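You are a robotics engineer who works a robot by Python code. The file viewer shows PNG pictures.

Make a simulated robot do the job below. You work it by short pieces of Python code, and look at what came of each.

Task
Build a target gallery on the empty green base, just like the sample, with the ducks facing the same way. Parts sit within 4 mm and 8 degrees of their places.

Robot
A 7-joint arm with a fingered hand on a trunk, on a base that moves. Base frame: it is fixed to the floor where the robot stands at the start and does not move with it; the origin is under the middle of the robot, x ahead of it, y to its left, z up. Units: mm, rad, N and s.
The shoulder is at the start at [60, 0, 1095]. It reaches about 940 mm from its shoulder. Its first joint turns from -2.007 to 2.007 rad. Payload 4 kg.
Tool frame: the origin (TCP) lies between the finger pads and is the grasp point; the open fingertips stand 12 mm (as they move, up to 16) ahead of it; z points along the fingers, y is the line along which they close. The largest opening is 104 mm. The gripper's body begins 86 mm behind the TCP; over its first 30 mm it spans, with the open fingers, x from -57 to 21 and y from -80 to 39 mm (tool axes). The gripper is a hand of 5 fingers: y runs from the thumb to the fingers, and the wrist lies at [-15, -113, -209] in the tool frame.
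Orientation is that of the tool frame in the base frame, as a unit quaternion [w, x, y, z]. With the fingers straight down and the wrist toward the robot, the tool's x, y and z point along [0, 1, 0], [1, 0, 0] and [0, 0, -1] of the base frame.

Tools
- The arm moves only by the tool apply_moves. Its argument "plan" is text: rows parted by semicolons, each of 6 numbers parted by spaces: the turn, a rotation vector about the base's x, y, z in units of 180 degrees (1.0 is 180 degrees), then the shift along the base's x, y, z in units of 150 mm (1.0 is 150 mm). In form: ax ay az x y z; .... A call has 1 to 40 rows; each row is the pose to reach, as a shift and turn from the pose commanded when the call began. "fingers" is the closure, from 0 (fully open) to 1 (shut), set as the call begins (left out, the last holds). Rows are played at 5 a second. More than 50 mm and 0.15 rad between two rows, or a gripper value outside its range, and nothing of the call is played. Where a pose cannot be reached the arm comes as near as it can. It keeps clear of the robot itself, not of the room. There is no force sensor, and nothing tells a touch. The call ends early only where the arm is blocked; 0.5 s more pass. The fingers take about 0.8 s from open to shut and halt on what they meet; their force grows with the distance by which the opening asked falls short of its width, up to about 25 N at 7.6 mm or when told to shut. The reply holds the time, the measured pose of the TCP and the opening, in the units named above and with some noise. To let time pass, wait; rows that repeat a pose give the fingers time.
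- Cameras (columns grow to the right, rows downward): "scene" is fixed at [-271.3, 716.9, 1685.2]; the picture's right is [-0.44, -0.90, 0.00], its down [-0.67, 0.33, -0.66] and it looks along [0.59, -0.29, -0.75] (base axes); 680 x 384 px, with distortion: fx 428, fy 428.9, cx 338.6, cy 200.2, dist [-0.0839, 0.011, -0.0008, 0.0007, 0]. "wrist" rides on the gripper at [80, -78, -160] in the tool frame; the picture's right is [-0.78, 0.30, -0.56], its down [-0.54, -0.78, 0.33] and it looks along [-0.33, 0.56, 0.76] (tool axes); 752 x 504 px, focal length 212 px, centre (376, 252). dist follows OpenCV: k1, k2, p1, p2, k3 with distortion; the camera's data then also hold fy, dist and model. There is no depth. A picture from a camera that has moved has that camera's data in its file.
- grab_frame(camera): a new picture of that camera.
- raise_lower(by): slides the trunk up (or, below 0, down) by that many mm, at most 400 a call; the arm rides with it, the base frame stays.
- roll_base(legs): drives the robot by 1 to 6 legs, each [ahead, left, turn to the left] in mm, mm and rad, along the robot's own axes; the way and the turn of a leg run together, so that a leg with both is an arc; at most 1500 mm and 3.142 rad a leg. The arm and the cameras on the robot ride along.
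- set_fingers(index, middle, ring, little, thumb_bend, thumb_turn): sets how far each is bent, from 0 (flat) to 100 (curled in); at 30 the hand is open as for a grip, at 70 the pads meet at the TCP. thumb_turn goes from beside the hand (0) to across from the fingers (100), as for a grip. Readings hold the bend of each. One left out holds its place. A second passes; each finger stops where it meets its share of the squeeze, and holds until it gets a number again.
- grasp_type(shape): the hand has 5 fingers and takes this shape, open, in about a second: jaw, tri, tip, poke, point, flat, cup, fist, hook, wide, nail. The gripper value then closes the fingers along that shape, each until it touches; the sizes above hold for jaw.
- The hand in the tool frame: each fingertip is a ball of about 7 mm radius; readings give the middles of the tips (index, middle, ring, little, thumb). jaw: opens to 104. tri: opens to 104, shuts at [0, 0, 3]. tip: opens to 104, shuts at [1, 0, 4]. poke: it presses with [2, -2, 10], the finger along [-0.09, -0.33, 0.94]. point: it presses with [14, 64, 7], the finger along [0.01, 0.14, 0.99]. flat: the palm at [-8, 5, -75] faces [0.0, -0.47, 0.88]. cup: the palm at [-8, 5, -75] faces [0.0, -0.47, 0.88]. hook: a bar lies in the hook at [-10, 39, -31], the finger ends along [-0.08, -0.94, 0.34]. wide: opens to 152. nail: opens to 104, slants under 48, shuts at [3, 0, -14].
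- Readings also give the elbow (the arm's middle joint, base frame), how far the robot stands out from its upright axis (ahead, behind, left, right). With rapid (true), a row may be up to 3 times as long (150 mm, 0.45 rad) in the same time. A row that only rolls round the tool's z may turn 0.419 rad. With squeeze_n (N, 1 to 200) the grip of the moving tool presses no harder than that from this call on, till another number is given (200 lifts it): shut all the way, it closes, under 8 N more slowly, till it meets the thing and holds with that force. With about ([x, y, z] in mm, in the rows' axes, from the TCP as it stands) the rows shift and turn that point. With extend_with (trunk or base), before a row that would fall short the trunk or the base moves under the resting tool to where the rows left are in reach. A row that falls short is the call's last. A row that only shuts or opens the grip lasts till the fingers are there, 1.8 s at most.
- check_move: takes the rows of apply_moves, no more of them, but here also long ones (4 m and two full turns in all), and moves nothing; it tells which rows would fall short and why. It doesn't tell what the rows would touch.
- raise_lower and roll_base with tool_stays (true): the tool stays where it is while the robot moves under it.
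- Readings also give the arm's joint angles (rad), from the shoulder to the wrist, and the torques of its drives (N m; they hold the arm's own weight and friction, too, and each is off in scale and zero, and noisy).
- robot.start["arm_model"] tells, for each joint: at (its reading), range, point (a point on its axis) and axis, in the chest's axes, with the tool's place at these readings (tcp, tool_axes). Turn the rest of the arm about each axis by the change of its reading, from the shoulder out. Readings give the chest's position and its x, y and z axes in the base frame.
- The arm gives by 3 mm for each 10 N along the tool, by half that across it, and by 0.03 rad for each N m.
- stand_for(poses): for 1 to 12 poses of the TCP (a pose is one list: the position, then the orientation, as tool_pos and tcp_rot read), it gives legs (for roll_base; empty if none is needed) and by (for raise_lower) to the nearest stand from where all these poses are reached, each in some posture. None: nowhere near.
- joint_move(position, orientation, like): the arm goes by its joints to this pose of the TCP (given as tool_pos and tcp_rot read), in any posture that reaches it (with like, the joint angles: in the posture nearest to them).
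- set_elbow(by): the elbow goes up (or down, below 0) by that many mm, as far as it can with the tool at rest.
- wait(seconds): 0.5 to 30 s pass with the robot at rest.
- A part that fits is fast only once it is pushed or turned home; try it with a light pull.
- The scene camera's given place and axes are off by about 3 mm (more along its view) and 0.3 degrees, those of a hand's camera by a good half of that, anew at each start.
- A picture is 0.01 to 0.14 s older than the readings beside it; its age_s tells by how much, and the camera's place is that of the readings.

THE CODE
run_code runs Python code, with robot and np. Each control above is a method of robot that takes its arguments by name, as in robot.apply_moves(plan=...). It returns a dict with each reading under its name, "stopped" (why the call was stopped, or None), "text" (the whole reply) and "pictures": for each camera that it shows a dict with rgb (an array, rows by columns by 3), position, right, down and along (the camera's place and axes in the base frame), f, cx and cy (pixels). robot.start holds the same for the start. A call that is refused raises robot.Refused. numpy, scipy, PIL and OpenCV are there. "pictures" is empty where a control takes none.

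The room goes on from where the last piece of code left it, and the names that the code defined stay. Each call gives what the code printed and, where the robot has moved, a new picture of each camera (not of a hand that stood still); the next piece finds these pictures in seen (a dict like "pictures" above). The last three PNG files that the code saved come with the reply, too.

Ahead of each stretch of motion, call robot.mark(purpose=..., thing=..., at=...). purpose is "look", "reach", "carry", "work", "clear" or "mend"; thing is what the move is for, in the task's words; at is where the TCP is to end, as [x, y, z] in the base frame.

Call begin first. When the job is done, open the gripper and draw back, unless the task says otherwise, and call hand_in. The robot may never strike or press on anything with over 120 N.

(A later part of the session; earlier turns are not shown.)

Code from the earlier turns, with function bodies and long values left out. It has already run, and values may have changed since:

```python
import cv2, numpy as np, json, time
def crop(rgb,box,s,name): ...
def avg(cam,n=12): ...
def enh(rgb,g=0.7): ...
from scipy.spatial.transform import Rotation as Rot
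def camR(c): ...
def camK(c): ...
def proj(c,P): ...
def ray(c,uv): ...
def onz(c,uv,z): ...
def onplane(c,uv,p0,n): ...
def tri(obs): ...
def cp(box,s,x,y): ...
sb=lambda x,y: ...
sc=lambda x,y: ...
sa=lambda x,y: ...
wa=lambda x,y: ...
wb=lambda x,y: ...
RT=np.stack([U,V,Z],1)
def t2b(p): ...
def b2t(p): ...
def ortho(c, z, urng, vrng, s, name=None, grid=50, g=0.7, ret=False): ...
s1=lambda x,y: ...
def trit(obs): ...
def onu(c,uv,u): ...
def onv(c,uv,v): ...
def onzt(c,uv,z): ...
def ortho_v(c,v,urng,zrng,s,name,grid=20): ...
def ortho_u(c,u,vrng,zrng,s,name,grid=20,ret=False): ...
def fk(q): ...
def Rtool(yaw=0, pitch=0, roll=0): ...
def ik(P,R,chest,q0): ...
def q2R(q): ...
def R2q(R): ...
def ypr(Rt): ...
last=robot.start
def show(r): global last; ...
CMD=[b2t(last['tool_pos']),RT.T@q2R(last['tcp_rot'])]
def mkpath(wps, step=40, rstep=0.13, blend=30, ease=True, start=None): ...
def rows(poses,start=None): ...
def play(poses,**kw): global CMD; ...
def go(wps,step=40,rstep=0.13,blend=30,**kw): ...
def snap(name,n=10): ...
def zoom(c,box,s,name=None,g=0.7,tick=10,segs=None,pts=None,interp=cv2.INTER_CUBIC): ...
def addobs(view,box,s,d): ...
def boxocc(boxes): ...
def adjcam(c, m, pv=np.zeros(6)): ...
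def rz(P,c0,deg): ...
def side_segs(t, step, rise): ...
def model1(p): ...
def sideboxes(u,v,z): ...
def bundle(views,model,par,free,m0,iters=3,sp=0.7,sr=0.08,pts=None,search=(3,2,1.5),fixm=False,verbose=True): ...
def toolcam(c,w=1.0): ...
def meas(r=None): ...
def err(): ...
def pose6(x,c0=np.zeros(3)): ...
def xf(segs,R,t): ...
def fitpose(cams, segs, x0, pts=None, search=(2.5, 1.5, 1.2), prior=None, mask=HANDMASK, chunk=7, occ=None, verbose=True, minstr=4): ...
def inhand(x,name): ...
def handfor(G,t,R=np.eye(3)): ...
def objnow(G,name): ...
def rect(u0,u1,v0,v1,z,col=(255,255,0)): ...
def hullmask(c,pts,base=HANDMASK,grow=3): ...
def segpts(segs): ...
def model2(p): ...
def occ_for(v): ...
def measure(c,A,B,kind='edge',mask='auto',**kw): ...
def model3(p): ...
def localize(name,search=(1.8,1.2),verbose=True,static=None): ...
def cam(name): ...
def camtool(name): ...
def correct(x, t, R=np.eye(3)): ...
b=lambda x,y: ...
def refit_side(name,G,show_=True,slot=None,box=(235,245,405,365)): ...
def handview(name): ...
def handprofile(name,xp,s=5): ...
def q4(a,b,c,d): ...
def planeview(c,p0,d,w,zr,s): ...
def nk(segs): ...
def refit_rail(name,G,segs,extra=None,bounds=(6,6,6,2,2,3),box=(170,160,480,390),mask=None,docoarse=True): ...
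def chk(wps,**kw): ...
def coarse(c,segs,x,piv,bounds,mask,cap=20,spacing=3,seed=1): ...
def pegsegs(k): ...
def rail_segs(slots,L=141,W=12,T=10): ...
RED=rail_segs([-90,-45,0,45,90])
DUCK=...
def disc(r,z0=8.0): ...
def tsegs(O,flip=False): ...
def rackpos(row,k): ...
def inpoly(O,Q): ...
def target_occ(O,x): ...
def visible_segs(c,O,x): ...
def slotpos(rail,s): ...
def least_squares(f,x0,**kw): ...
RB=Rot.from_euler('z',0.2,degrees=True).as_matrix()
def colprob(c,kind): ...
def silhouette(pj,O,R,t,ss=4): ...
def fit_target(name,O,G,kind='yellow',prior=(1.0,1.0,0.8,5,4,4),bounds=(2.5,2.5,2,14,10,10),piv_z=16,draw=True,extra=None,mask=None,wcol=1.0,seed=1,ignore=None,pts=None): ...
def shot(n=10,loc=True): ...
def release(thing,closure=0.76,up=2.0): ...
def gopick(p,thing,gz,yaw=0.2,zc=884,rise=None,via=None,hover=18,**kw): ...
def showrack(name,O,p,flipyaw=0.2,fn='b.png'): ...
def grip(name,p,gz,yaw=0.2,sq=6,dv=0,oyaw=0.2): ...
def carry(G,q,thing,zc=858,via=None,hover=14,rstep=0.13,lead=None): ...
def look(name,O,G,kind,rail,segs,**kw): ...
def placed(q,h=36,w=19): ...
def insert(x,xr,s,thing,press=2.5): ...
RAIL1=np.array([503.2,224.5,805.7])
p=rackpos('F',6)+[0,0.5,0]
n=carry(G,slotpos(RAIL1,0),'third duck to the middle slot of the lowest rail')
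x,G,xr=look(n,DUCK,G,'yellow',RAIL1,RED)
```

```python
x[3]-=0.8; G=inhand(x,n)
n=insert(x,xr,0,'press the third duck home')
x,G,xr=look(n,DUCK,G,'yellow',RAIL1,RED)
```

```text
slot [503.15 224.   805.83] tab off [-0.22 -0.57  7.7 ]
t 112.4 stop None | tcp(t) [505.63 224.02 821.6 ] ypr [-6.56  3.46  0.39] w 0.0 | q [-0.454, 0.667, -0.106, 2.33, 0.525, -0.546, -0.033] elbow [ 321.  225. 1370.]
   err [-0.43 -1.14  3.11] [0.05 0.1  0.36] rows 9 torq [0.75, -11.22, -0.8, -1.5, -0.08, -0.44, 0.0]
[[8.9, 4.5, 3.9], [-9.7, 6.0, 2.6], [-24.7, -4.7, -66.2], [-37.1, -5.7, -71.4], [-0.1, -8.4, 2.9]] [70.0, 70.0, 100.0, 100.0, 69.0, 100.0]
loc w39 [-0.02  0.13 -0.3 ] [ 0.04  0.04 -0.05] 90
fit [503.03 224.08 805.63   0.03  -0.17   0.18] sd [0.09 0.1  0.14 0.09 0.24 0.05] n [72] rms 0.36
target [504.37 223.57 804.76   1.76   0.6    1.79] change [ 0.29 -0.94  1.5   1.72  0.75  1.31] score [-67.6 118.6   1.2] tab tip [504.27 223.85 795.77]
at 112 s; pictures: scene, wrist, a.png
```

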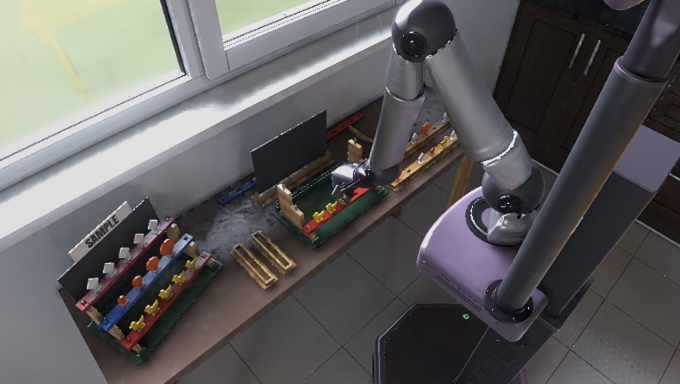

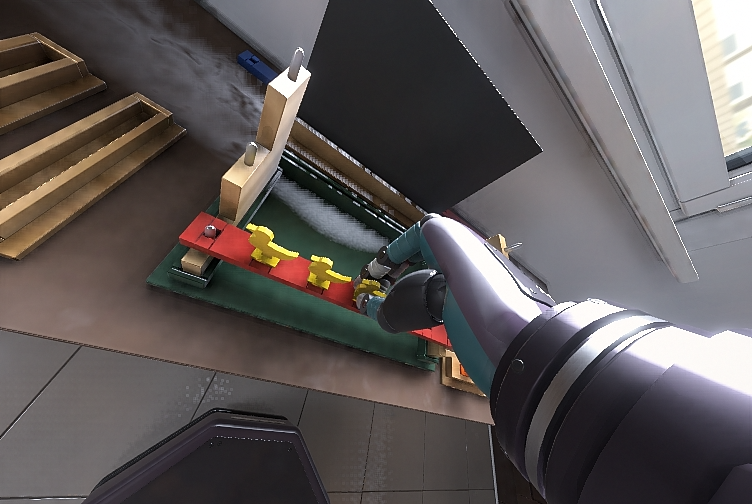

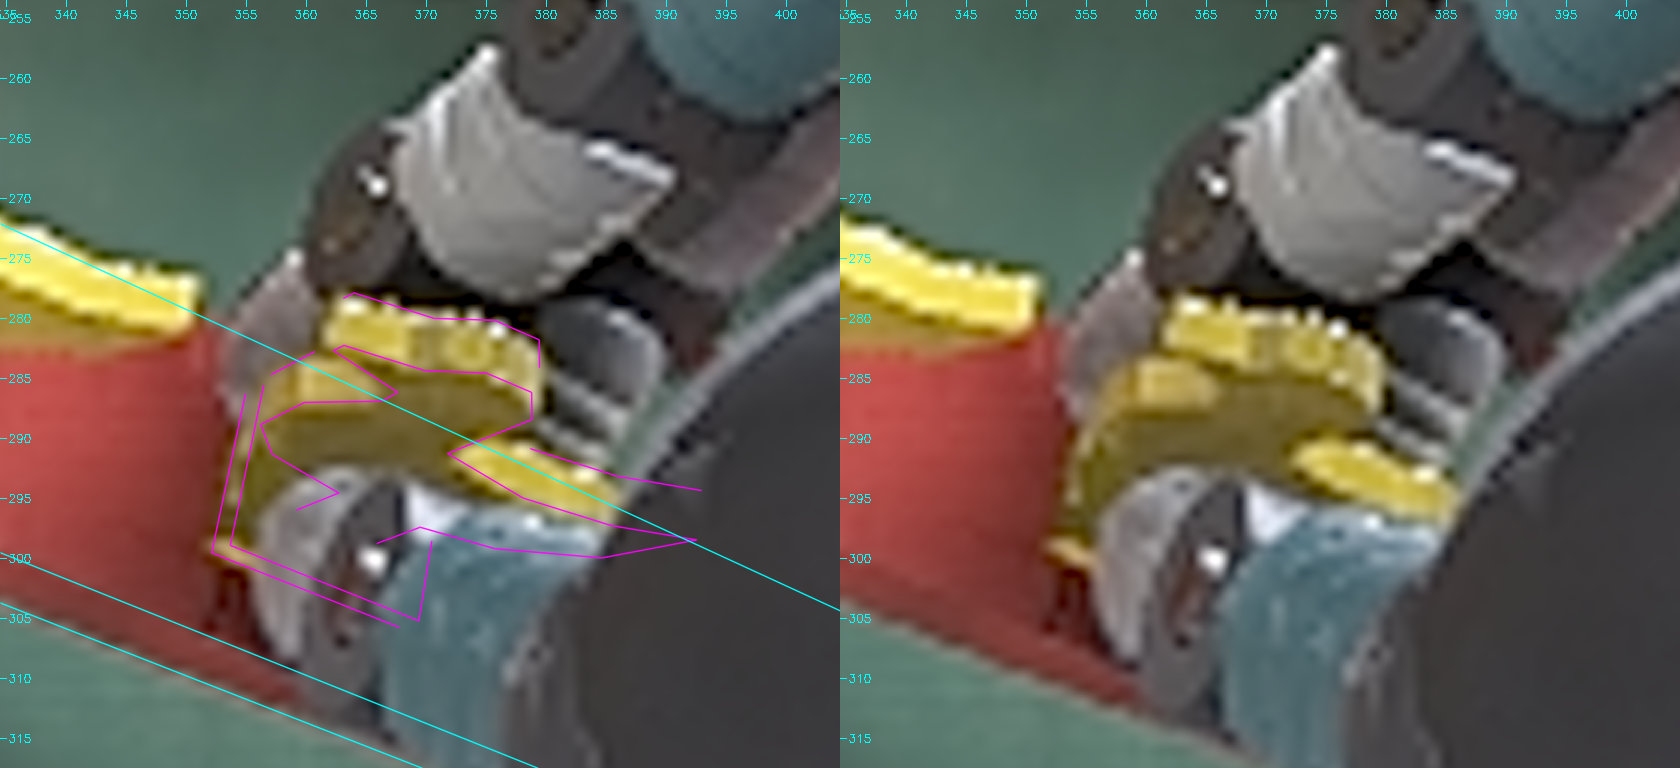

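```python
placed(slotpos(RAIL1,0))
for nm,p in (('N5',rackpos('N',5)),('F3',rackpos('F',3))):
  for sg in (1,-1):
    via=[(np.r_[CMD[0][:2],884],None,28),([492,60,890],Rtool(sg*60)),([p[0]-10,p[1]+25,885],Rtool(sg*170)),(p+[0,0,70],Rtool(sg*180)),(p+[0,0,19],None)]
    print(nm,sg,chk(via,rstep=0.145))
    q=np.array(last['joint angles']); ch=b2t(last['chest position'])
    for P,Rr in mkpath(via,rstep=0.145): q,e,el=ik(P,Rr,ch,q)
    print('   own model',q,round(e,1),el.round())
```

```text
N5 1 True
   own model [ 1.22  1.63  1.38  1.3  -1.53  2.01 -3.  ] 11.5 [ 248. -197. 1072.]
N5 -1 True
   own model [ 0.54  1.1  -0.08  1.26  2.86 -1.34 -0.45] 0.0 [ 397.  -29. 1252.]
F3 1 True
   own model [ 0.91  1.55  1.26  1.18 -1.28  1.92 -2.89] 0.0 [ 342. -146. 1100.]
F3 -1 True
   own model [ 0.4   1.14  0.09  1.18  2.86 -1.45 -0.21] 0.0 [ 421.    7. 1240.]
at 112 s; pictures: scene, wrist
```

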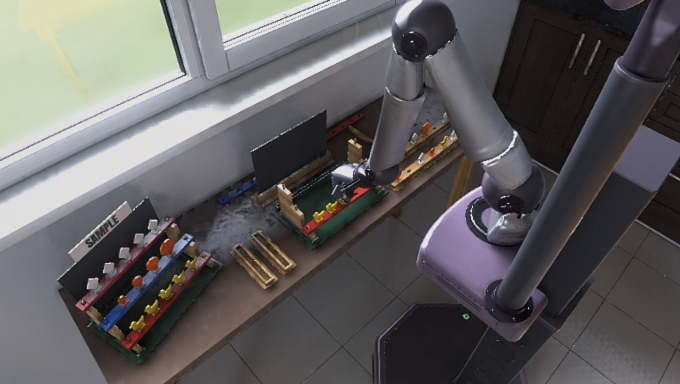

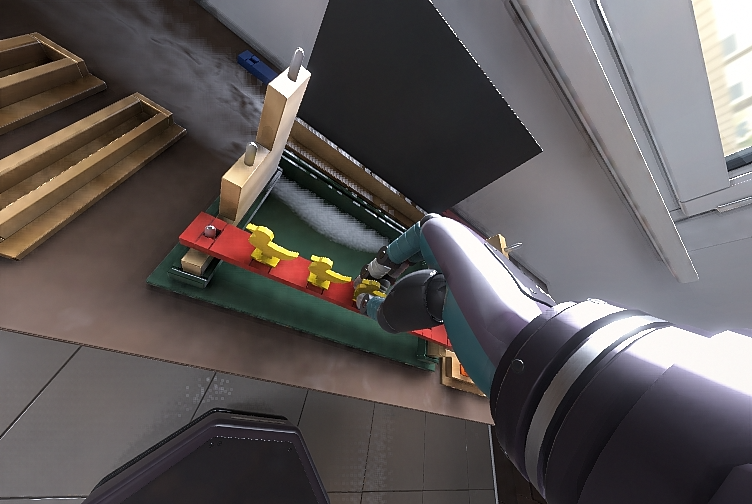

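```python
release('third duck')
p=rackpos('F',3)+[0,0.3,0.4]
via=[(np.r_[CMD[0][:2],884],None,28),([492,60,890],Rtool(-65)),([p[0]-14,p[1]+25,885],Rtool(-165))]
n=gopick(p,'fourth duck, which faces the wrong way',19.3,yaw=-179.8,via=via,rstep=0.145); showrack(n,DUCK,p,180.2)
```

```text
t 113.3 stop None | tcp(t) [505.25 224.13 821.7 ] ypr [-6.56  3.3   0.38] w 27.3 | q [-0.456, 0.663, -0.108, 2.332, 0.529, -0.543, -0.035] elbow [ 320.  229. 1372.]
   err [-0.81 -1.02  0.21] [0.09 0.26 0.36] rows 2 torq [0.03, -14.35, -1.44, -1.65, 0.04, -0.85, -0.04]
t 119.7 stop None | tcp(t) [554.9  -80.21 814.5 ] ypr [-179.55    0.09   -0.07] w 26.1 | q [0.609, 1.136, 0.454, 1.211, 2.576, -1.553, -0.045] elbow [ 392.  -48. 1240.]
   err [-1.73  0.69  2.  ] [-0.07  0.09  0.25] rows 26 torq [0.13, -22.58, 1.93, -3.95, -0.05, -0.84, 0.04]
[[9.0, 19.0, 3.5], [-8.6, 18.8, 3.4], [-24.6, -7.3, -54.5], [-37.2, -8.2, -61.9], [-0.1, -19.9, 2.6]]
loc w40 [-0.01  0.13 -0.48] [-0.01  0.13 -0.02] 102
at 120 s; pictures: scene, wrist, b.png
```

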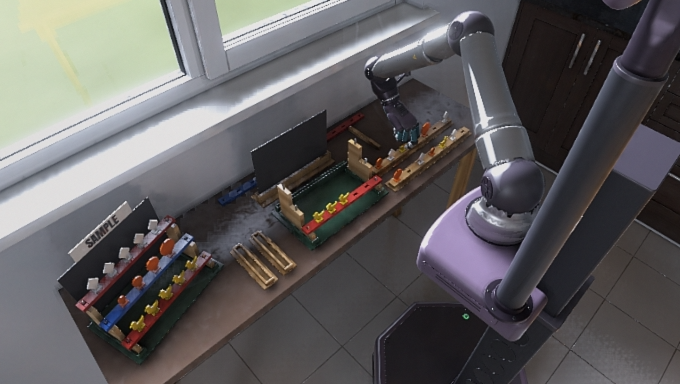

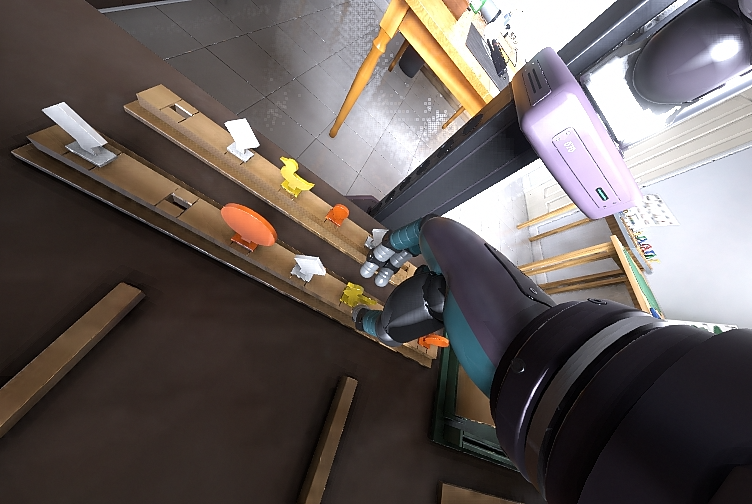

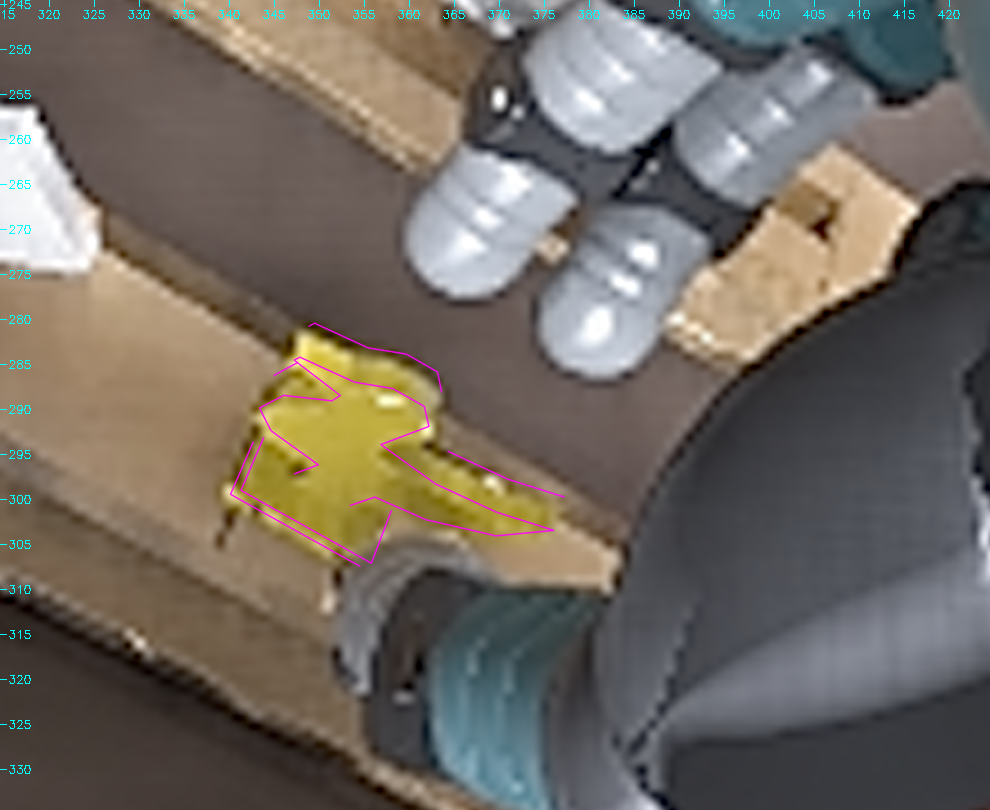

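```python
G,n=grip(n,p+[0.5,0,0],19.3,oyaw=180.2); showrack(n,DUCK,p,180.2)
via=[([530,-45,888],Rtool(-110)),([492,60,882],Rtool(-15))]
n=carry(G,slotpos(RAIL1,-45),'fourth duck, turned to face left, to the fourth slot of the lowest rail',via=via,rstep=0.145)
x,G,xr=look(n,DUCK,G,'yellow',RAIL1,RED)
```

```text
shift [ -0.13  -0.67 -20.89]
t 121.0 stop None | tcp(t) [553.75 -81.95 791.6 ] ypr [-179.65    0.09   -0.07] w 26.1 | q [0.606, 1.185, 0.445, 1.19, 2.562, -1.525, -0.044] elbow [ 396.  -57. 1223.]
   err [-2.75 -0.38 -0.01] [-0.07  0.09  0.15] rows 4 torq [0.61, -21.91, 1.63, -4.25, -0.16, -0.8, 0.01]
t 123.1 stop None | tcp(t) [553.72 -82.04 791.7 ] ypr [-179.65    0.09   -0.07] w 1.1 | q [0.606, 1.185, 0.445, 1.19, 2.56, -1.525, -0.044] elbow [ 396.  -57. 1223.]
   err [-2.78 -0.47  0.09] [-0.07  0.09  0.15] rows 1 torq [0.43, -22.37, 1.83, -4.07, -0.06, -0.85, -0.01]
[[8.6, 6.7, 3.9], [-7.6, 6.7, 2.5], [-25.4, -7.7, -60.8], [-35.8, -7.1, -67.6], [0.4, -7.9, 2.9]] [69.0, 70.0, 99.0, 100.0, 71.0, 100.0]
loc w41 [ 0.3  -0.29 -0.68] [-0.06  0.08 -0.01] 81
in hand [-1.91 -1.44 16.01]
would fall short: row 28, 29, 30, 31 (row 28: joint 5, 7 at its end (1 is at the shoulder); short by 4.0 mm and 0.314 rad; another posture of the arm reaches the last pose; with extend_with the robot looks for a place from which the rows are in reach)
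fingertips at the last pose, as now bent (base frame): [[435.0, 330.0, 833.0], [440.0, 314.0, 833.0], [432.0, 293.0, 897.0], [435.0, 283.0, 903.0], [424.0, 317.0, 833.0]]
Traceback (most recent call last):
  File "code64", line 4, in <module>
    n=carry(G,slotpos(RAIL1,-45),'fourth duck, turned to face left, to the fourth slot of the lowest rail',via=via,rstep=0.145)
  File "code56", line 29, in carry
    if not chk(wps,blend=25,rstep=rstep): raise Exception('unreachable')
                                          ^^^^^^^^^^^^^^^^^^^^^^^^^^^^^^
Exception: unreachable
at 123 s; pictures: scene, wrist, b.png
```

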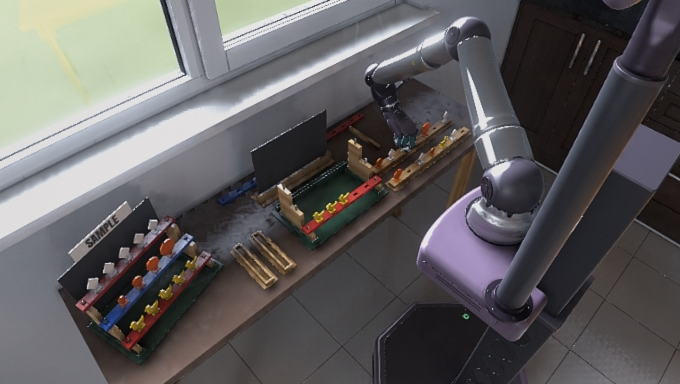

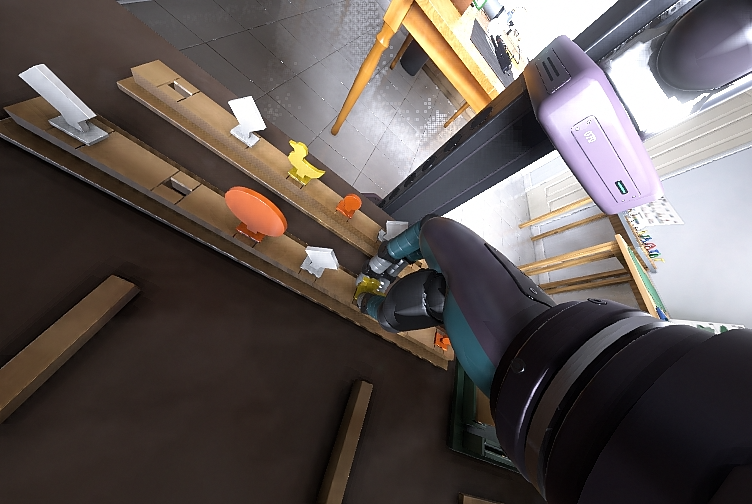

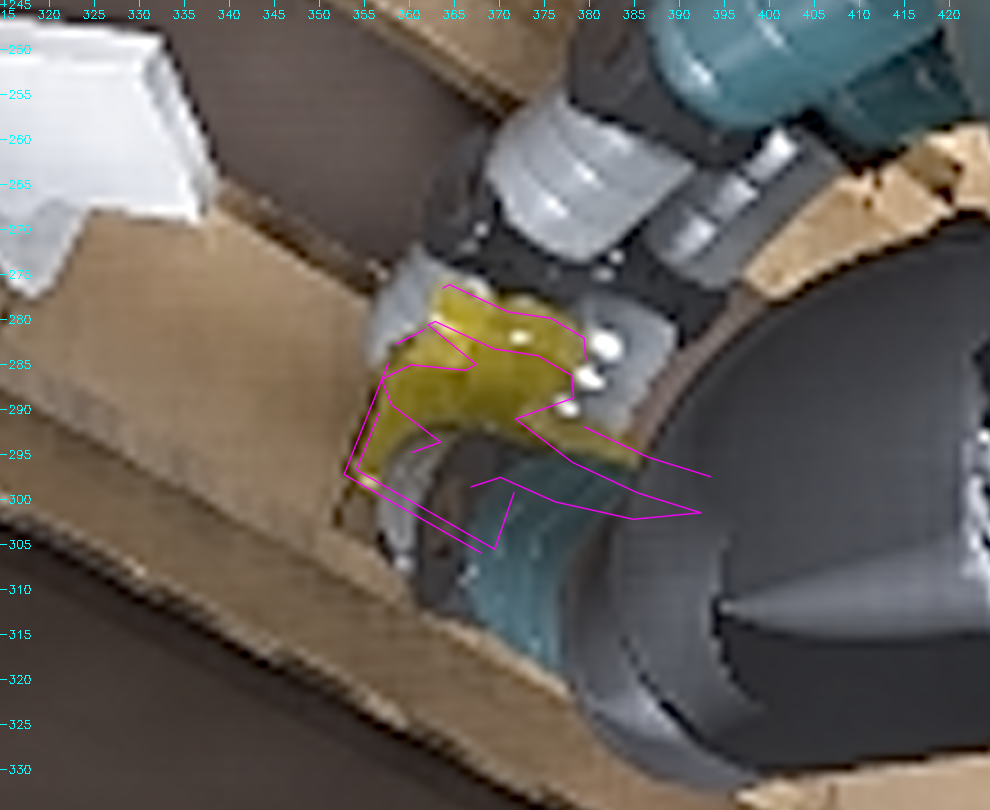

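```python
def carrywps(G,q,via,hover=14): return [(CMD[0]+[0,0,13],None,6),(CMD[0]+[0,0,75],None,25)]+via+[handfor(G,q+[1.8,0,hover+42],RB),handfor(G,q+[1.8,0,hover],RB)+(14,)]
def simq(wps,**kw):
    q=np.array(last['joint angles']); ch=b2t(last['chest position']); out=[]
    for P,Rr in mkpath(wps,**kw): q,e,el=ik(P,Rr,ch,q); out.append(np.r_[q,e])
    return np.array(out)
q=slotpos(RAIL1,-45)
cands={'a':[([535,-40,888],Rtool(-160)),([492,60,890],Rtool(-75))],
       'b':[([520,0,888],Rtool(-150)),([492,130,890],Rtool(-70))],
       'c':[([505,30,888],Rtool(-140)),([490,170,890],Rtool(-60))]}
for k,v in cands.items():
    w=carrywps(G,q,v); print(k,chk(w,blend=25,rstep=0.145)); o=simq(w,blend=25,rstep=0.145); print(o[::4][:,4:], o[-1])
```

```text
would fall short: row 28, 29, 30 (row 28: joint 5, 7 at its end (1 is at the shoulder); short by 2.0 mm and 0.349 rad; another posture of the arm reaches the last pose; with extend_with the robot looks for a place from which the rows are in reach)
fingertips at the last pose, as now bent (base frame): [[435.0, 330.0, 833.0], [440.0, 314.0, 833.0], [432.0, 293.0, 897.0], [435.0, 283.0, 903.0], [424.0, 317.0, 833.0]]
a False
[[ 2.56 -1.53 -0.04  0.  ]
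 [ 2.59 -1.62 -0.06  0.  ]
 [ 2.37 -1.49 -0.27  0.  ]
 [ 2.12 -1.31 -0.45  0.  ]
 [ 1.84 -1.1  -0.6   0.  ]
 [ 1.5  -0.89 -0.74  0.  ]
 [ 1.1  -0.66 -0.88  0.  ]
 [ 0.74 -0.65 -0.92  0.  ]] [ 0.6   0.78  0.79  2.35  0.71 -0.67 -0.92  0.  ]
would fall short: row 28, 29, 30 (row 28: joint 5, 7 at its end (1 is at the shoulder); short by 2.0 mm and 0.332 rad; another posture of the arm reaches the last pose; with extend_with the robot looks for a place from which the rows are in reach)
fingertips at the last pose, as now bent (base frame): [[435.0, 330.0, 833.0], [440.0, 314.0, 833.0], [432.0, 293.0, 897.0], [435.0, 283.0, 903.0], [424.0, 317.0, 833.0]]
b False
[[ 2.56 -1.53 -0.04  0.  ]
 [ 2.6  -1.62 -0.05  0.  ]
 [ 2.4  -1.48 -0.21  0.  ]
 [ 2.17 -1.35 -0.36  0.  ]
 [ 1.92 -1.2  -0.51  0.  ]
 [ 1.6  -0.99 -0.69  0.  ]
 [ 1.17 -0.72 -0.87  0.  ]
 [ 0.74 -0.65 -0.92  0.  ]] [ 0.6   0.78  0.79  2.35  0.71 -0.67 -0.91  0.  ]
would fall short: row 28, 29, 30 (row 28: joint 5, 7 at its end (1 is at the shoulder); short by 2.0 mm and 0.349 rad; another posture of the arm reaches the last pose; with extend_with the robot looks for a place from which the rows are in reach)
fingertips at the last pose, as now bent (base frame): [[435.0, 330.0, 833.0], [440.0, 314.0, 833.0], [432.0, 293.0, 897.0], [435.0, 283.0, 903.0], [424.0, 317.0, 833.0]]
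c False
[[ 2.56 -1.53 -0.04  0.  ]
 [ 2.59 -1.61 -0.05  0.  ]
 [ 2.4  -1.47 -0.19  0.  ]
 [ 2.18 -1.35 -0.33  0.  ]
 [ 1.93 -1.23 -0.48  0.  ]
 [ 1.63 -1.03 -0.67  0.  ]
 [ 1.15 -0.72 -0.88  0.  ]
 [ 0.74 -0.65 -0.93  0.  ]] [ 0.6   0.78  0.79  2.35  0.71 -0.67 -0.92  0.  ]
at 123 s; pictures: scene, wrist
```

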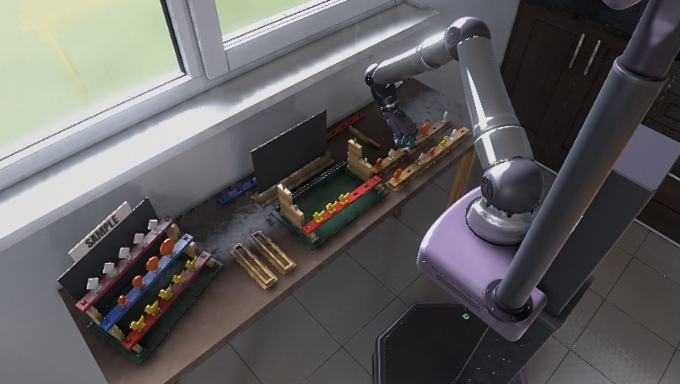

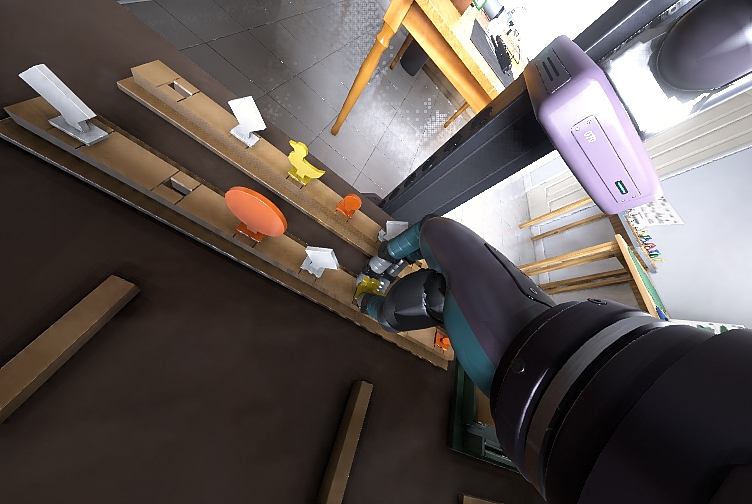

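```python
def rows(poses,start=None):
    st=start or CMD; prev=np.zeros(3); out=[]
    for P,R in poses:
        rv=Rot.from_matrix(R@st[1].T).as_rotvec(); a=np.linalg.norm(rv)
        if a>1.5:
            alt=rv*(1-2*np.pi/a)
            if np.linalg.norm(alt-prev)<np.linalg.norm(rv-prev): rv=alt
        prev=rv; out.append(' '.join('%.5f'%x for x in np.r_[RT@rv/np.pi,t2b(P-st[0])/150]))
    return '; '.join(out)
for k,v in cands.items():
    w=carrywps(G,q,v); print(k,chk(w,blend=25,rstep=0.145))
print(rows(mkpath(w,blend=25,rstep=0.145)).split(';')[-6:])
```

```text
a True
b True
c True
[' -0.00077 -0.00104 0.90660 -0.84168 1.56170 0.58162', ' -0.00095 -0.00127 0.95184 -0.83093 1.57514 0.55248', ' -0.00113 -0.00152 0.99708 -0.82591 1.58141 0.51827', ' -0.00115 -0.00154 1.00078 -0.82550 1.58192 0.43125', ' -0.00115 -0.00154 1.00078 -0.82550 1.58192 0.33977', ' -0.00115 -0.00154 1.00078 -0.82550 1.58192 0.29403']
at 123 s; pictures: scene, wrist
```

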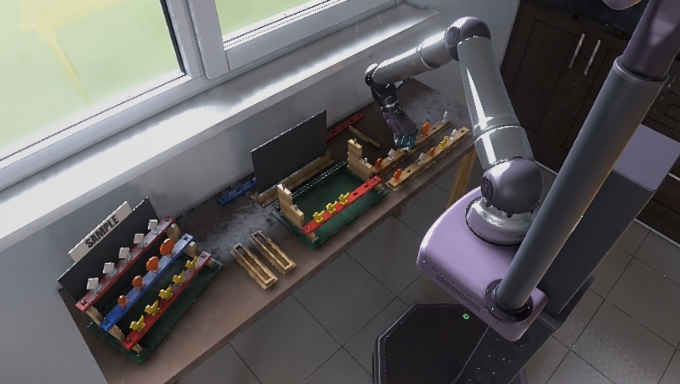

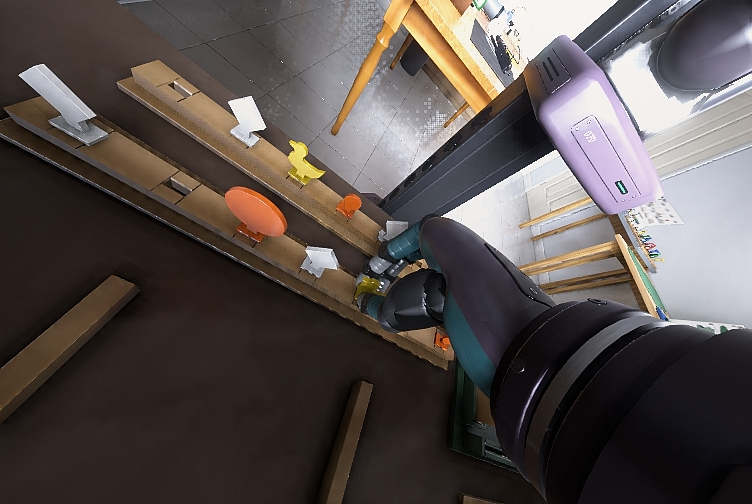

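```python
import inspect
print(CMD[0], meas())
print(cands['a'])
print(G)
```

```text
[556.5  -81.57 791.61] (array([553.72, -82.04, 791.7 ]), array([[ 0.01, -1.  , -0.  ],
       [-1.  , -0.01, -0.  ],
       [ 0.  ,  0.  , -1.  ]]))
[([535, -40, 888], array([[ 0.34, -0.94,  0.  ],
       [-0.94, -0.34,  0.  ],
       [ 0.  ,  0.  , -1.  ]])), ([492, 60, 890], array([[ 0.97,  0.26,  0.  ],
       [ 0.26, -0.97,  0.  ],
       [ 0.  ,  0.  , -1.  ]]))]
(array([[-0.,  1.,  0.],
       [ 1.,  0.,  0.],
       [ 0.,  0., -1.]]), array([-1.91, -1.44, 16.01]))
at 123 s; pictures: none, as the robot has not moved
```

```python
n=carry(G,slotpos(RAIL1,-45),'fourth duck to the lowest rail',via=cands['a'],rstep=0.145)
x,G,xr=look(n,DUCK,G,'yellow',RAIL1,RED); print(x,xr,G[1])
```

```text
t 130.3 stop None | tcp(t) [505.5  182.07 837.6 ] ypr [ 0.45  0.02 -0.16] w 1.0 | q [0.597, 0.77, 0.778, 2.354, 0.703, -0.661, -0.901] elbow [ 333.   -4. 1343.]
   err [-1.04  0.69  1.88] [0.03 0.15 0.11] rows 30 torq [1.01, -12.76, 2.13, -2.0, -0.56, -0.62, 0.01]
[[8.6, 6.7, 3.9], [-7.6, 6.7, 2.5], [-25.4, -5.1, -65.6], [-36.8, -5.4, -69.7], [0.4, -7.9, 2.9]] [69.0, 70.0, 100.0, 100.0, 71.0, 100.0]
loc w42 [-0.6  -0.13 -0.67] [-0.02  0.02 -0.  ] 93
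fit [503.26 224.8  805.79   0.01  -0.15   0.22] sd [0.08 0.15 0.14 0.09 0.24 0.05] n [84] rms 0.4
target [504.18 180.32 821.28   0.24   3.33   2.27] change [1.32 0.55 0.4  0.23 3.19 1.97] score [-65.5  62.8   0.8] tab tip [503.66 180.35 812.29]
[504.18 180.32 821.28   0.24   3.33   2.27] [503.26 224.8  805.79   0.01  -0.15   0.22] [-1.32 -1.01 15.58]
at 130 s; pictures: scene, wrist, a.png
```

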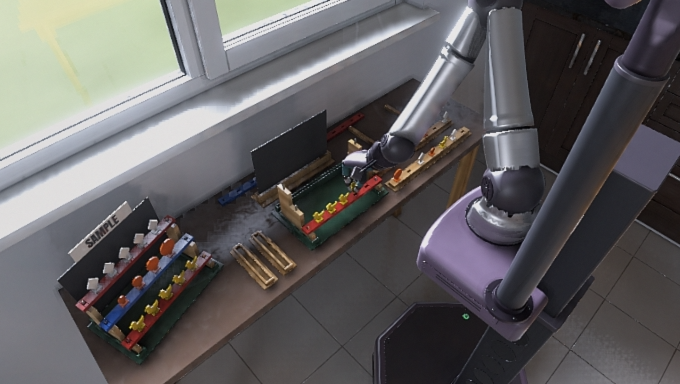

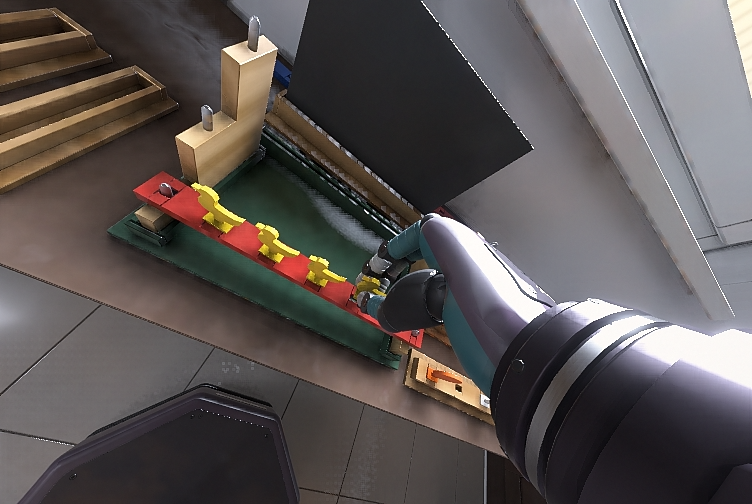

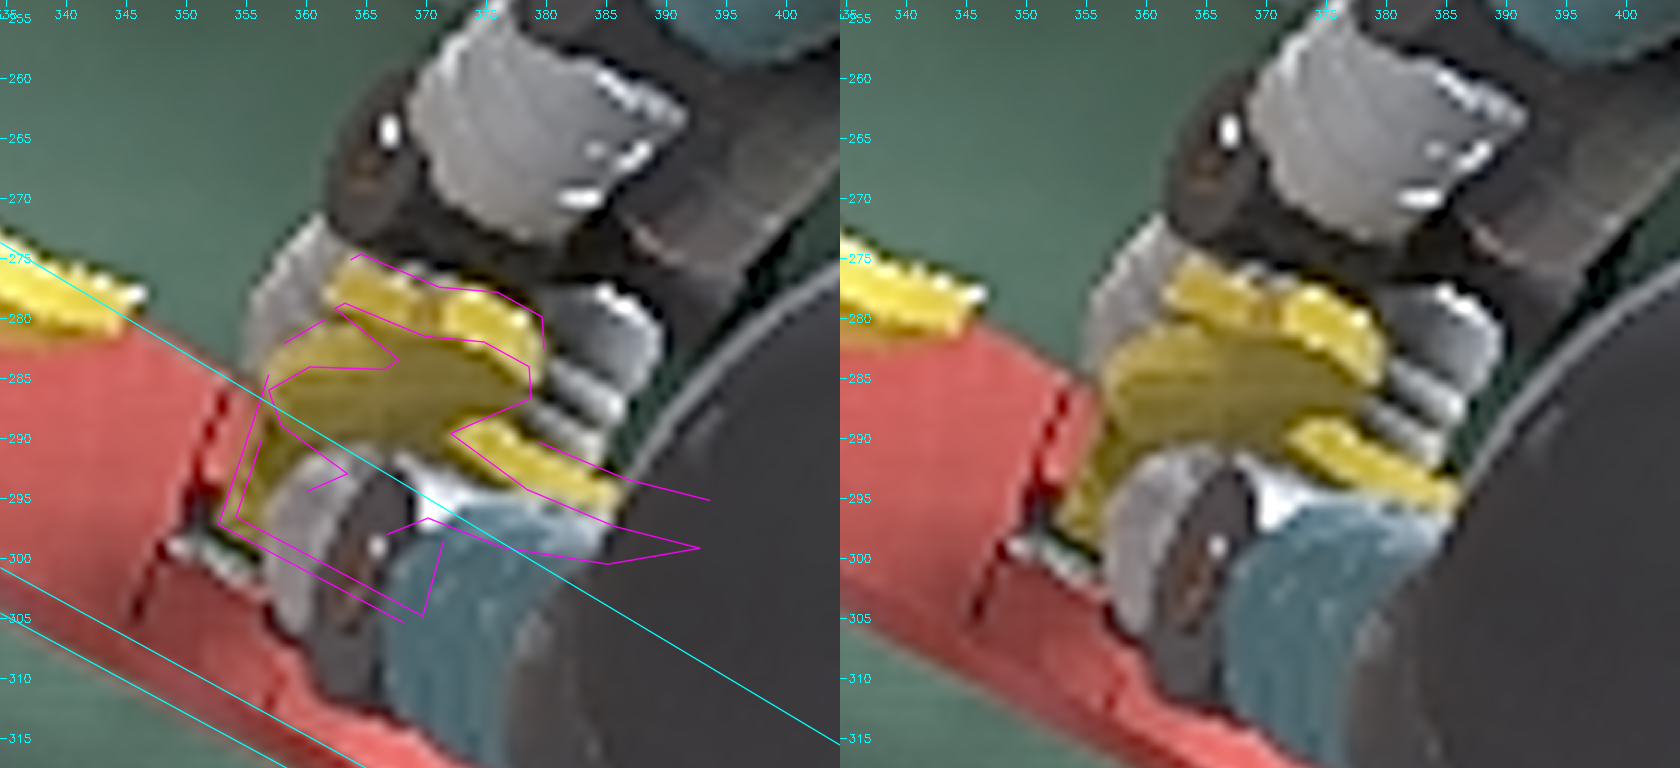

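```python
x[3]-=0.8; G=inhand(x,n); n=insert(x,xr,-45,'fourth duck into its slot')
x,G,xr=look(n,DUCK,G,'yellow',RAIL1,RED); print(x,xr,G[1])
```

```text
slot [503.43 179.8  805.78] tab off [0.23 0.43 6.51]
t 132.1 stop None | tcp(t) [503.31 181.05 821.  ] ypr [-1.46  3.62 -0.74] w 3.5 | q [0.607, 0.892, 0.777, 2.377, 0.562, -0.831, -0.805] elbow [ 353.  -22. 1316.]
   err [-1.67  0.41  3.96] [-0.   -0.12  0.29] rows 7 torq [1.26, -11.19, 1.21, -0.36, -0.08, -0.26, -0.12]
[[8.2, 7.2, 4.1], [-8.9, 7.3, 2.1], [-25.4, -5.1, -65.6], [-36.8, -5.4, -69.7], [0.8, -8.7, 2.2]] [70.0, 70.0, 100.0, 100.0, 68.0, 100.0]
loc w43 [ 0.22  0.06 -0.42] [ 0.01 -0.01 -0.01] 97
fit [503.09 224.46 805.71   0.    -0.15   0.2 ] sd [0.07 0.16 0.12 0.09 0.22 0.05] n [91] rms 0.42
target [503.98 179.72 805.57   1.56  -0.05  -0.02] change [ 0.19 -0.76  0.75  1.54  0.24 -0.39] score [-68.2 160.1   0.4] tab tip [503.99 179.96 796.57]
[503.98 179.72 805.57   1.56  -0.05  -0.02] [503.09 224.46 805.71   0.    -0.15   0.2 ] [-1.63 -0.82 14.83]
at 132 s; pictures: scene, wrist, a.png
```

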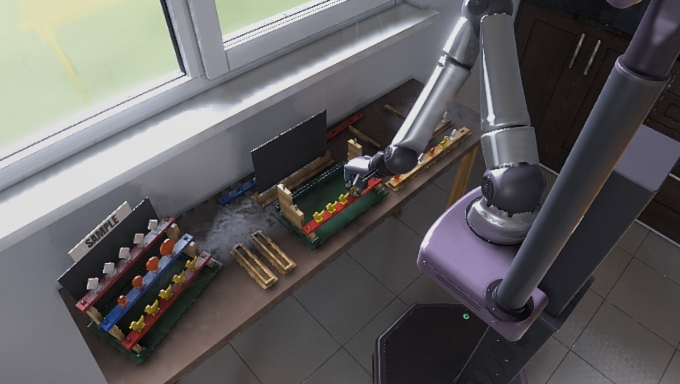

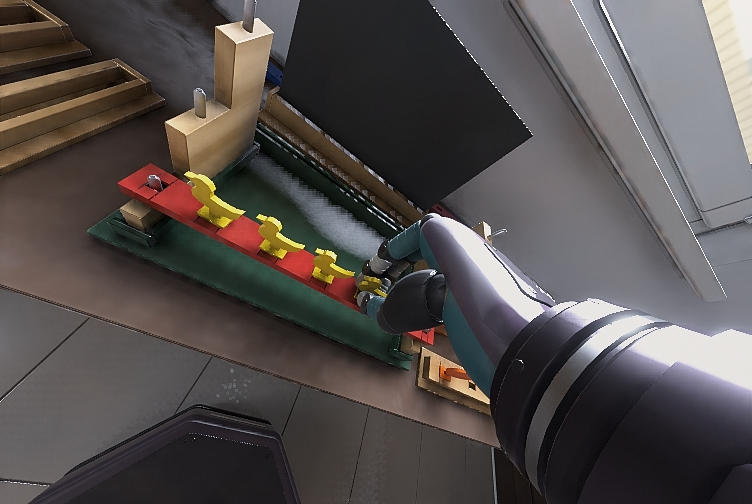

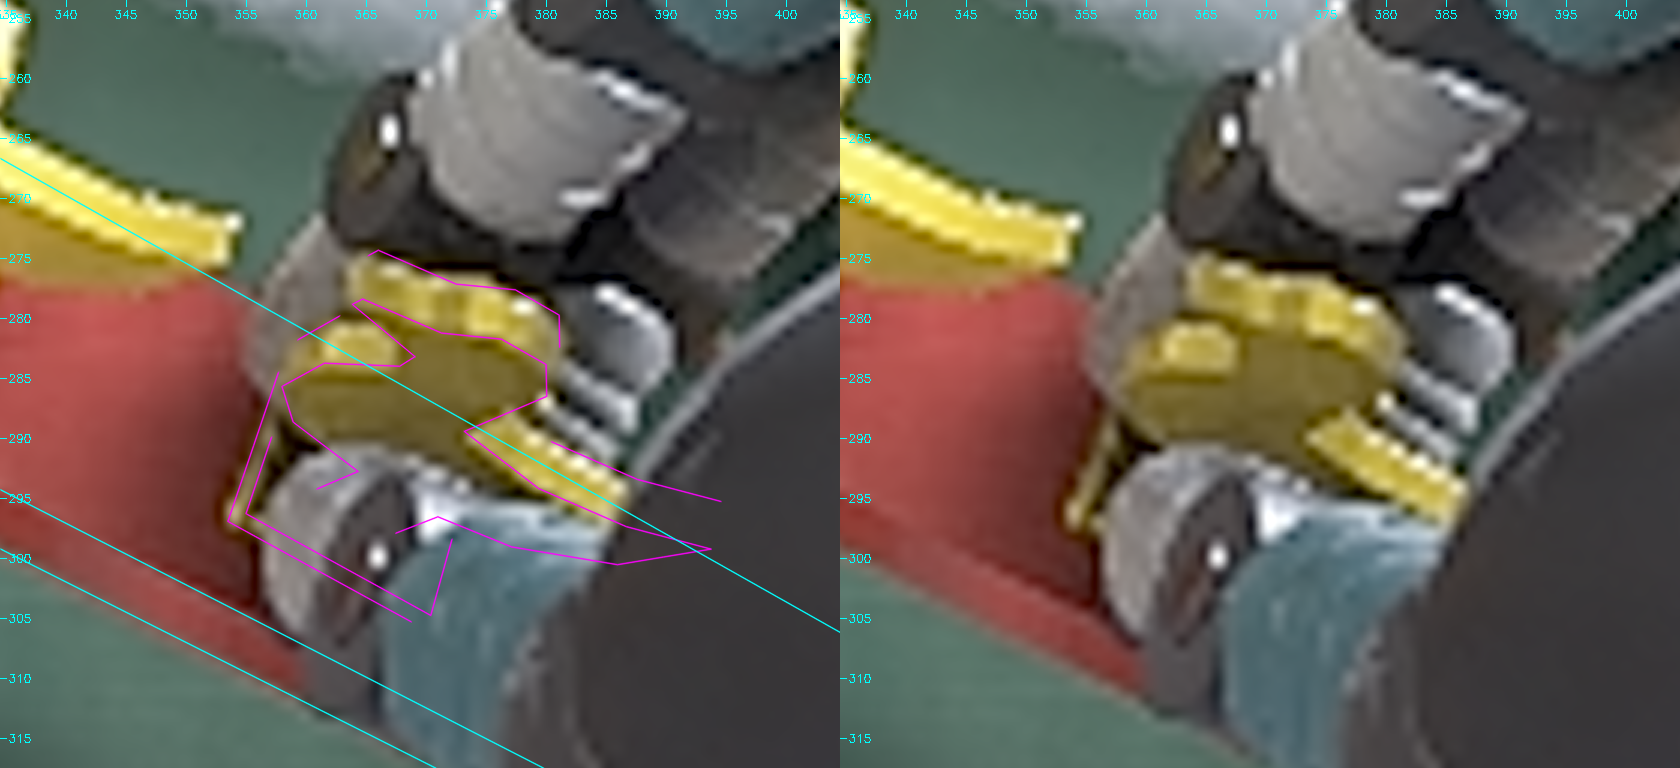

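```python
placed(slotpos(RAIL1,-45))
p=rackpos('N',5)+[0,0.5,0]; print(p)
via=[(np.r_[CMD[0][:2],884],None,28),([492,60,890],Rtool(-65)),([p[0]-4,p[1]+25,885],Rtool(-165))]
Rg=Rtool(-179.8)
wps=via+[(np.r_[p[0]+2,p[1],p[2]+19.3+18+42],Rg),(p+[2,0,19.3+18],None,18)]
print(chk(wps,blend=25,rstep=0.145))
```

```text
[ 479.96 -190.7   774.8 ]
True
at 132 s; pictures: scene, wrist
```

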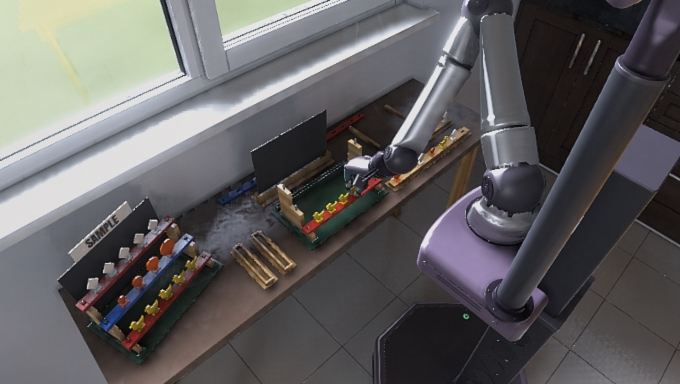

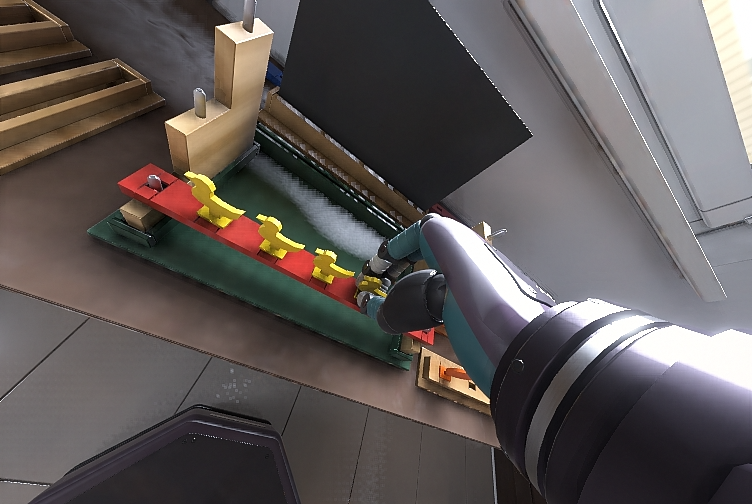

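```python
release('fourth duck')
via=[(np.r_[CMD[0][:2],884],None,28),([492,60,890],Rtool(-65)),([p[0]-4,p[1]+25,885],Rtool(-165))]
n=gopick(p,'fifth duck',19.3,yaw=-179.8,via=via,rstep=0.145)
showrack(n,DUCK,p,180.2)
```

```text
t 133.0 stop None | tcp(t) [505.15 180.92 822.3 ] ypr [-1.62  3.48 -0.93] w 23.5 | q [0.609, 0.885, 0.777, 2.377, 0.567, -0.824, -0.806] elbow [ 353.  -27. 1318.]
   err [0.17 0.28 2.26] [0.19 0.01 0.14] rows 2 torq [1.0, -14.18, 2.6, -0.77, -0.62, -0.54, -0.04]
t 139.8 stop None | tcp(t) [ 480.69 -190.05  812.6 ] ypr [-179.81   -0.12    0.23] w 26.3 | q [0.85, 1.105, 0.436, 1.29, 2.454, -1.485, -0.215] elbow [ 336. -102. 1251.]
   err [-1.27  0.65  0.5 ] [ 0.23 -0.12 -0.01] rows 27 torq [0.12, -22.2, 1.79, -4.09, -0.15, -0.96, 0.04]
[[9.0, 20.7, 4.6], [-9.3, 18.2, 2.7], [-24.8, -6.1, -54.9], [-36.5, -7.7, -62.2], [0.4, -20.8, 3.0]]
loc w44 [-0.37 -0.23  0.45] [-0.03  0.1   0.11] 182
at 140 s; pictures: scene, wrist, b.png
```

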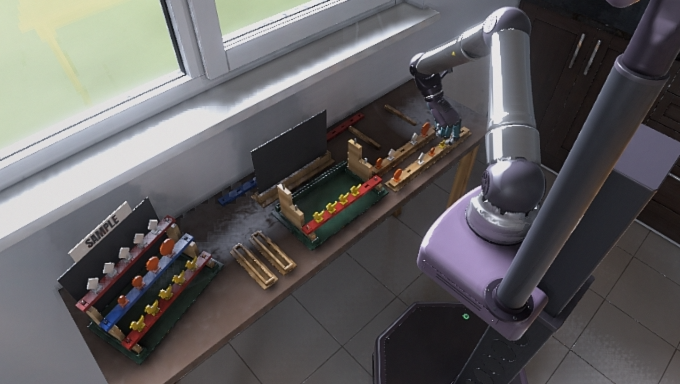

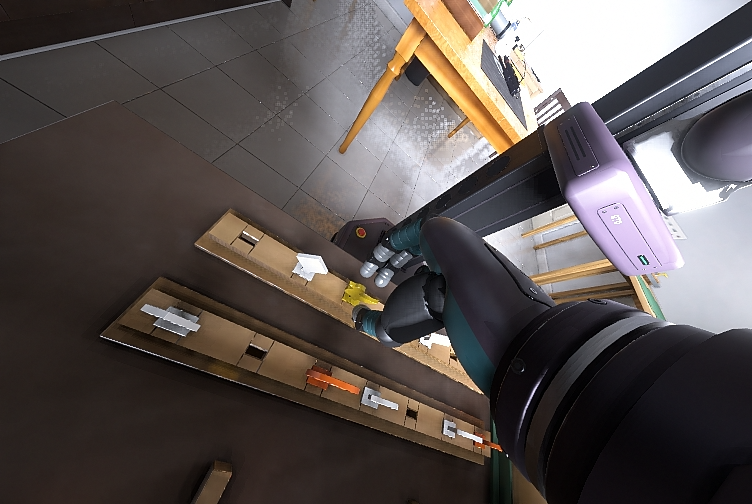

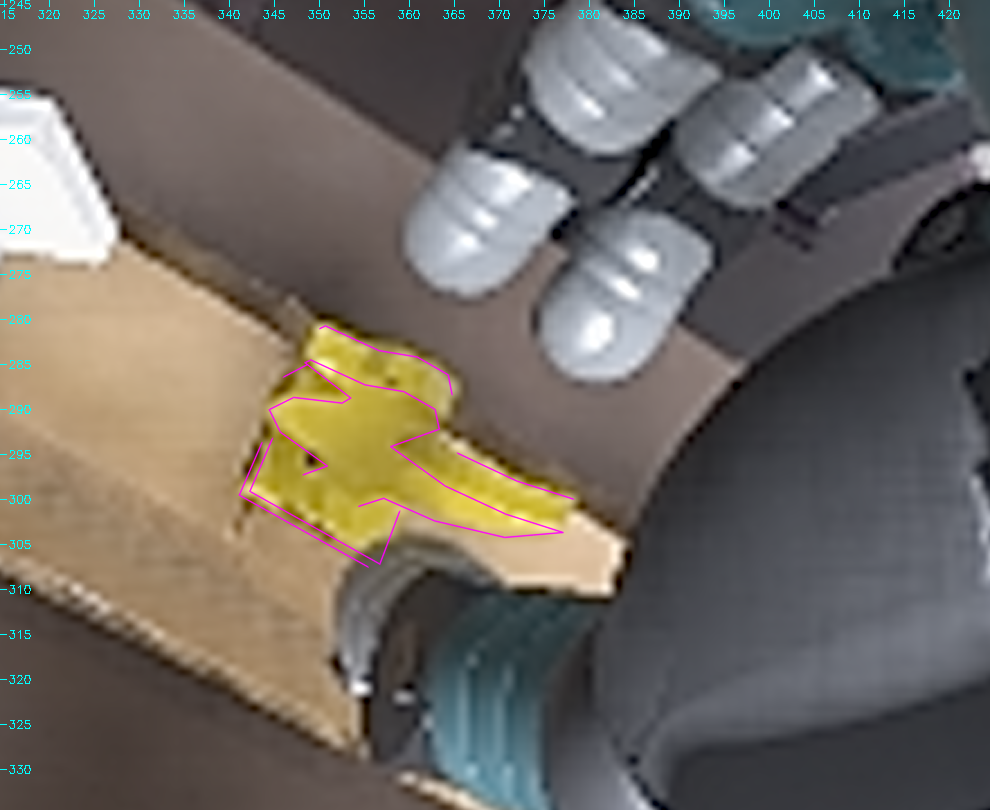

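```python
G,n=grip(n,p,20.0,oyaw=180.2)
q=slotpos(RAIL1,-90)
via5=[([p[0]-2,p[1]+35,885],Rtool(-163)),([490,45,890],Rtool(-62))]
wps=[(CMD[0]+[0,0,13],None,6),(CMD[0]+[0,0,75],None,25)]+via5+[handfor(G,q+[1.8,0,14+42],RB),handfor(G,q+[1.8,0,14],RB)+(14,)]
print(chk(wps,blend=25,rstep=0.145)); print([w[0] for w in wps])
```

```text
shift [ -0.7    0.32 -19.67]
t 140.9 stop None | tcp(t) [ 478.73 -190.29  793.6 ] ypr [-179.81   -0.12    0.23] w 26.3 | q [0.845, 1.141, 0.429, 1.283, 2.443, -1.457, -0.202] elbow [ 341. -105. 1242.]
   err [-2.53  0.09  1.17] [ 0.23 -0.12 -0.01] rows 4 torq [0.15, -21.44, 1.4, -3.98, -0.29, -0.77, 0.04]
t 142.3 stop None | tcp(t) [ 478.76 -190.19  793.2 ] ypr [-179.81   -0.12    0.23] w 0.0 | q [0.845, 1.141, 0.429, 1.283, 2.443, -1.456, -0.202] elbow [ 341. -105. 1242.]
   err [-2.5   0.18  0.77] [ 0.23 -0.12 -0.01] rows 1 torq [0.41, -22.13, 1.67, -4.11, -0.22, -0.89, 0.0]
[[8.7, 5.6, 4.4], [-9.4, 6.9, 4.2], [-24.6, -7.0, -58.6], [-35.8, -7.9, -66.0], [0.0, -9.2, 2.6]] [68.0, 70.0, 97.0, 98.0, 70.0, 100.0]
loc w45 [-0.04  0.48  0.78] [0.01 0.09 0.1 ] 176
in hand [ 1.08 -1.54 19.48]
True
[array([ 481.26, -190.38,  805.43]), array([ 481.26, -190.38,  867.43]), [np.float64(477.9576), np.float64(-155.7), 885], [490, 45, 890], array([506.87, 133.51, 881.18]), array([506.87, 133.51, 839.18])]
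at 142 s; pictures: scene, wrist
```

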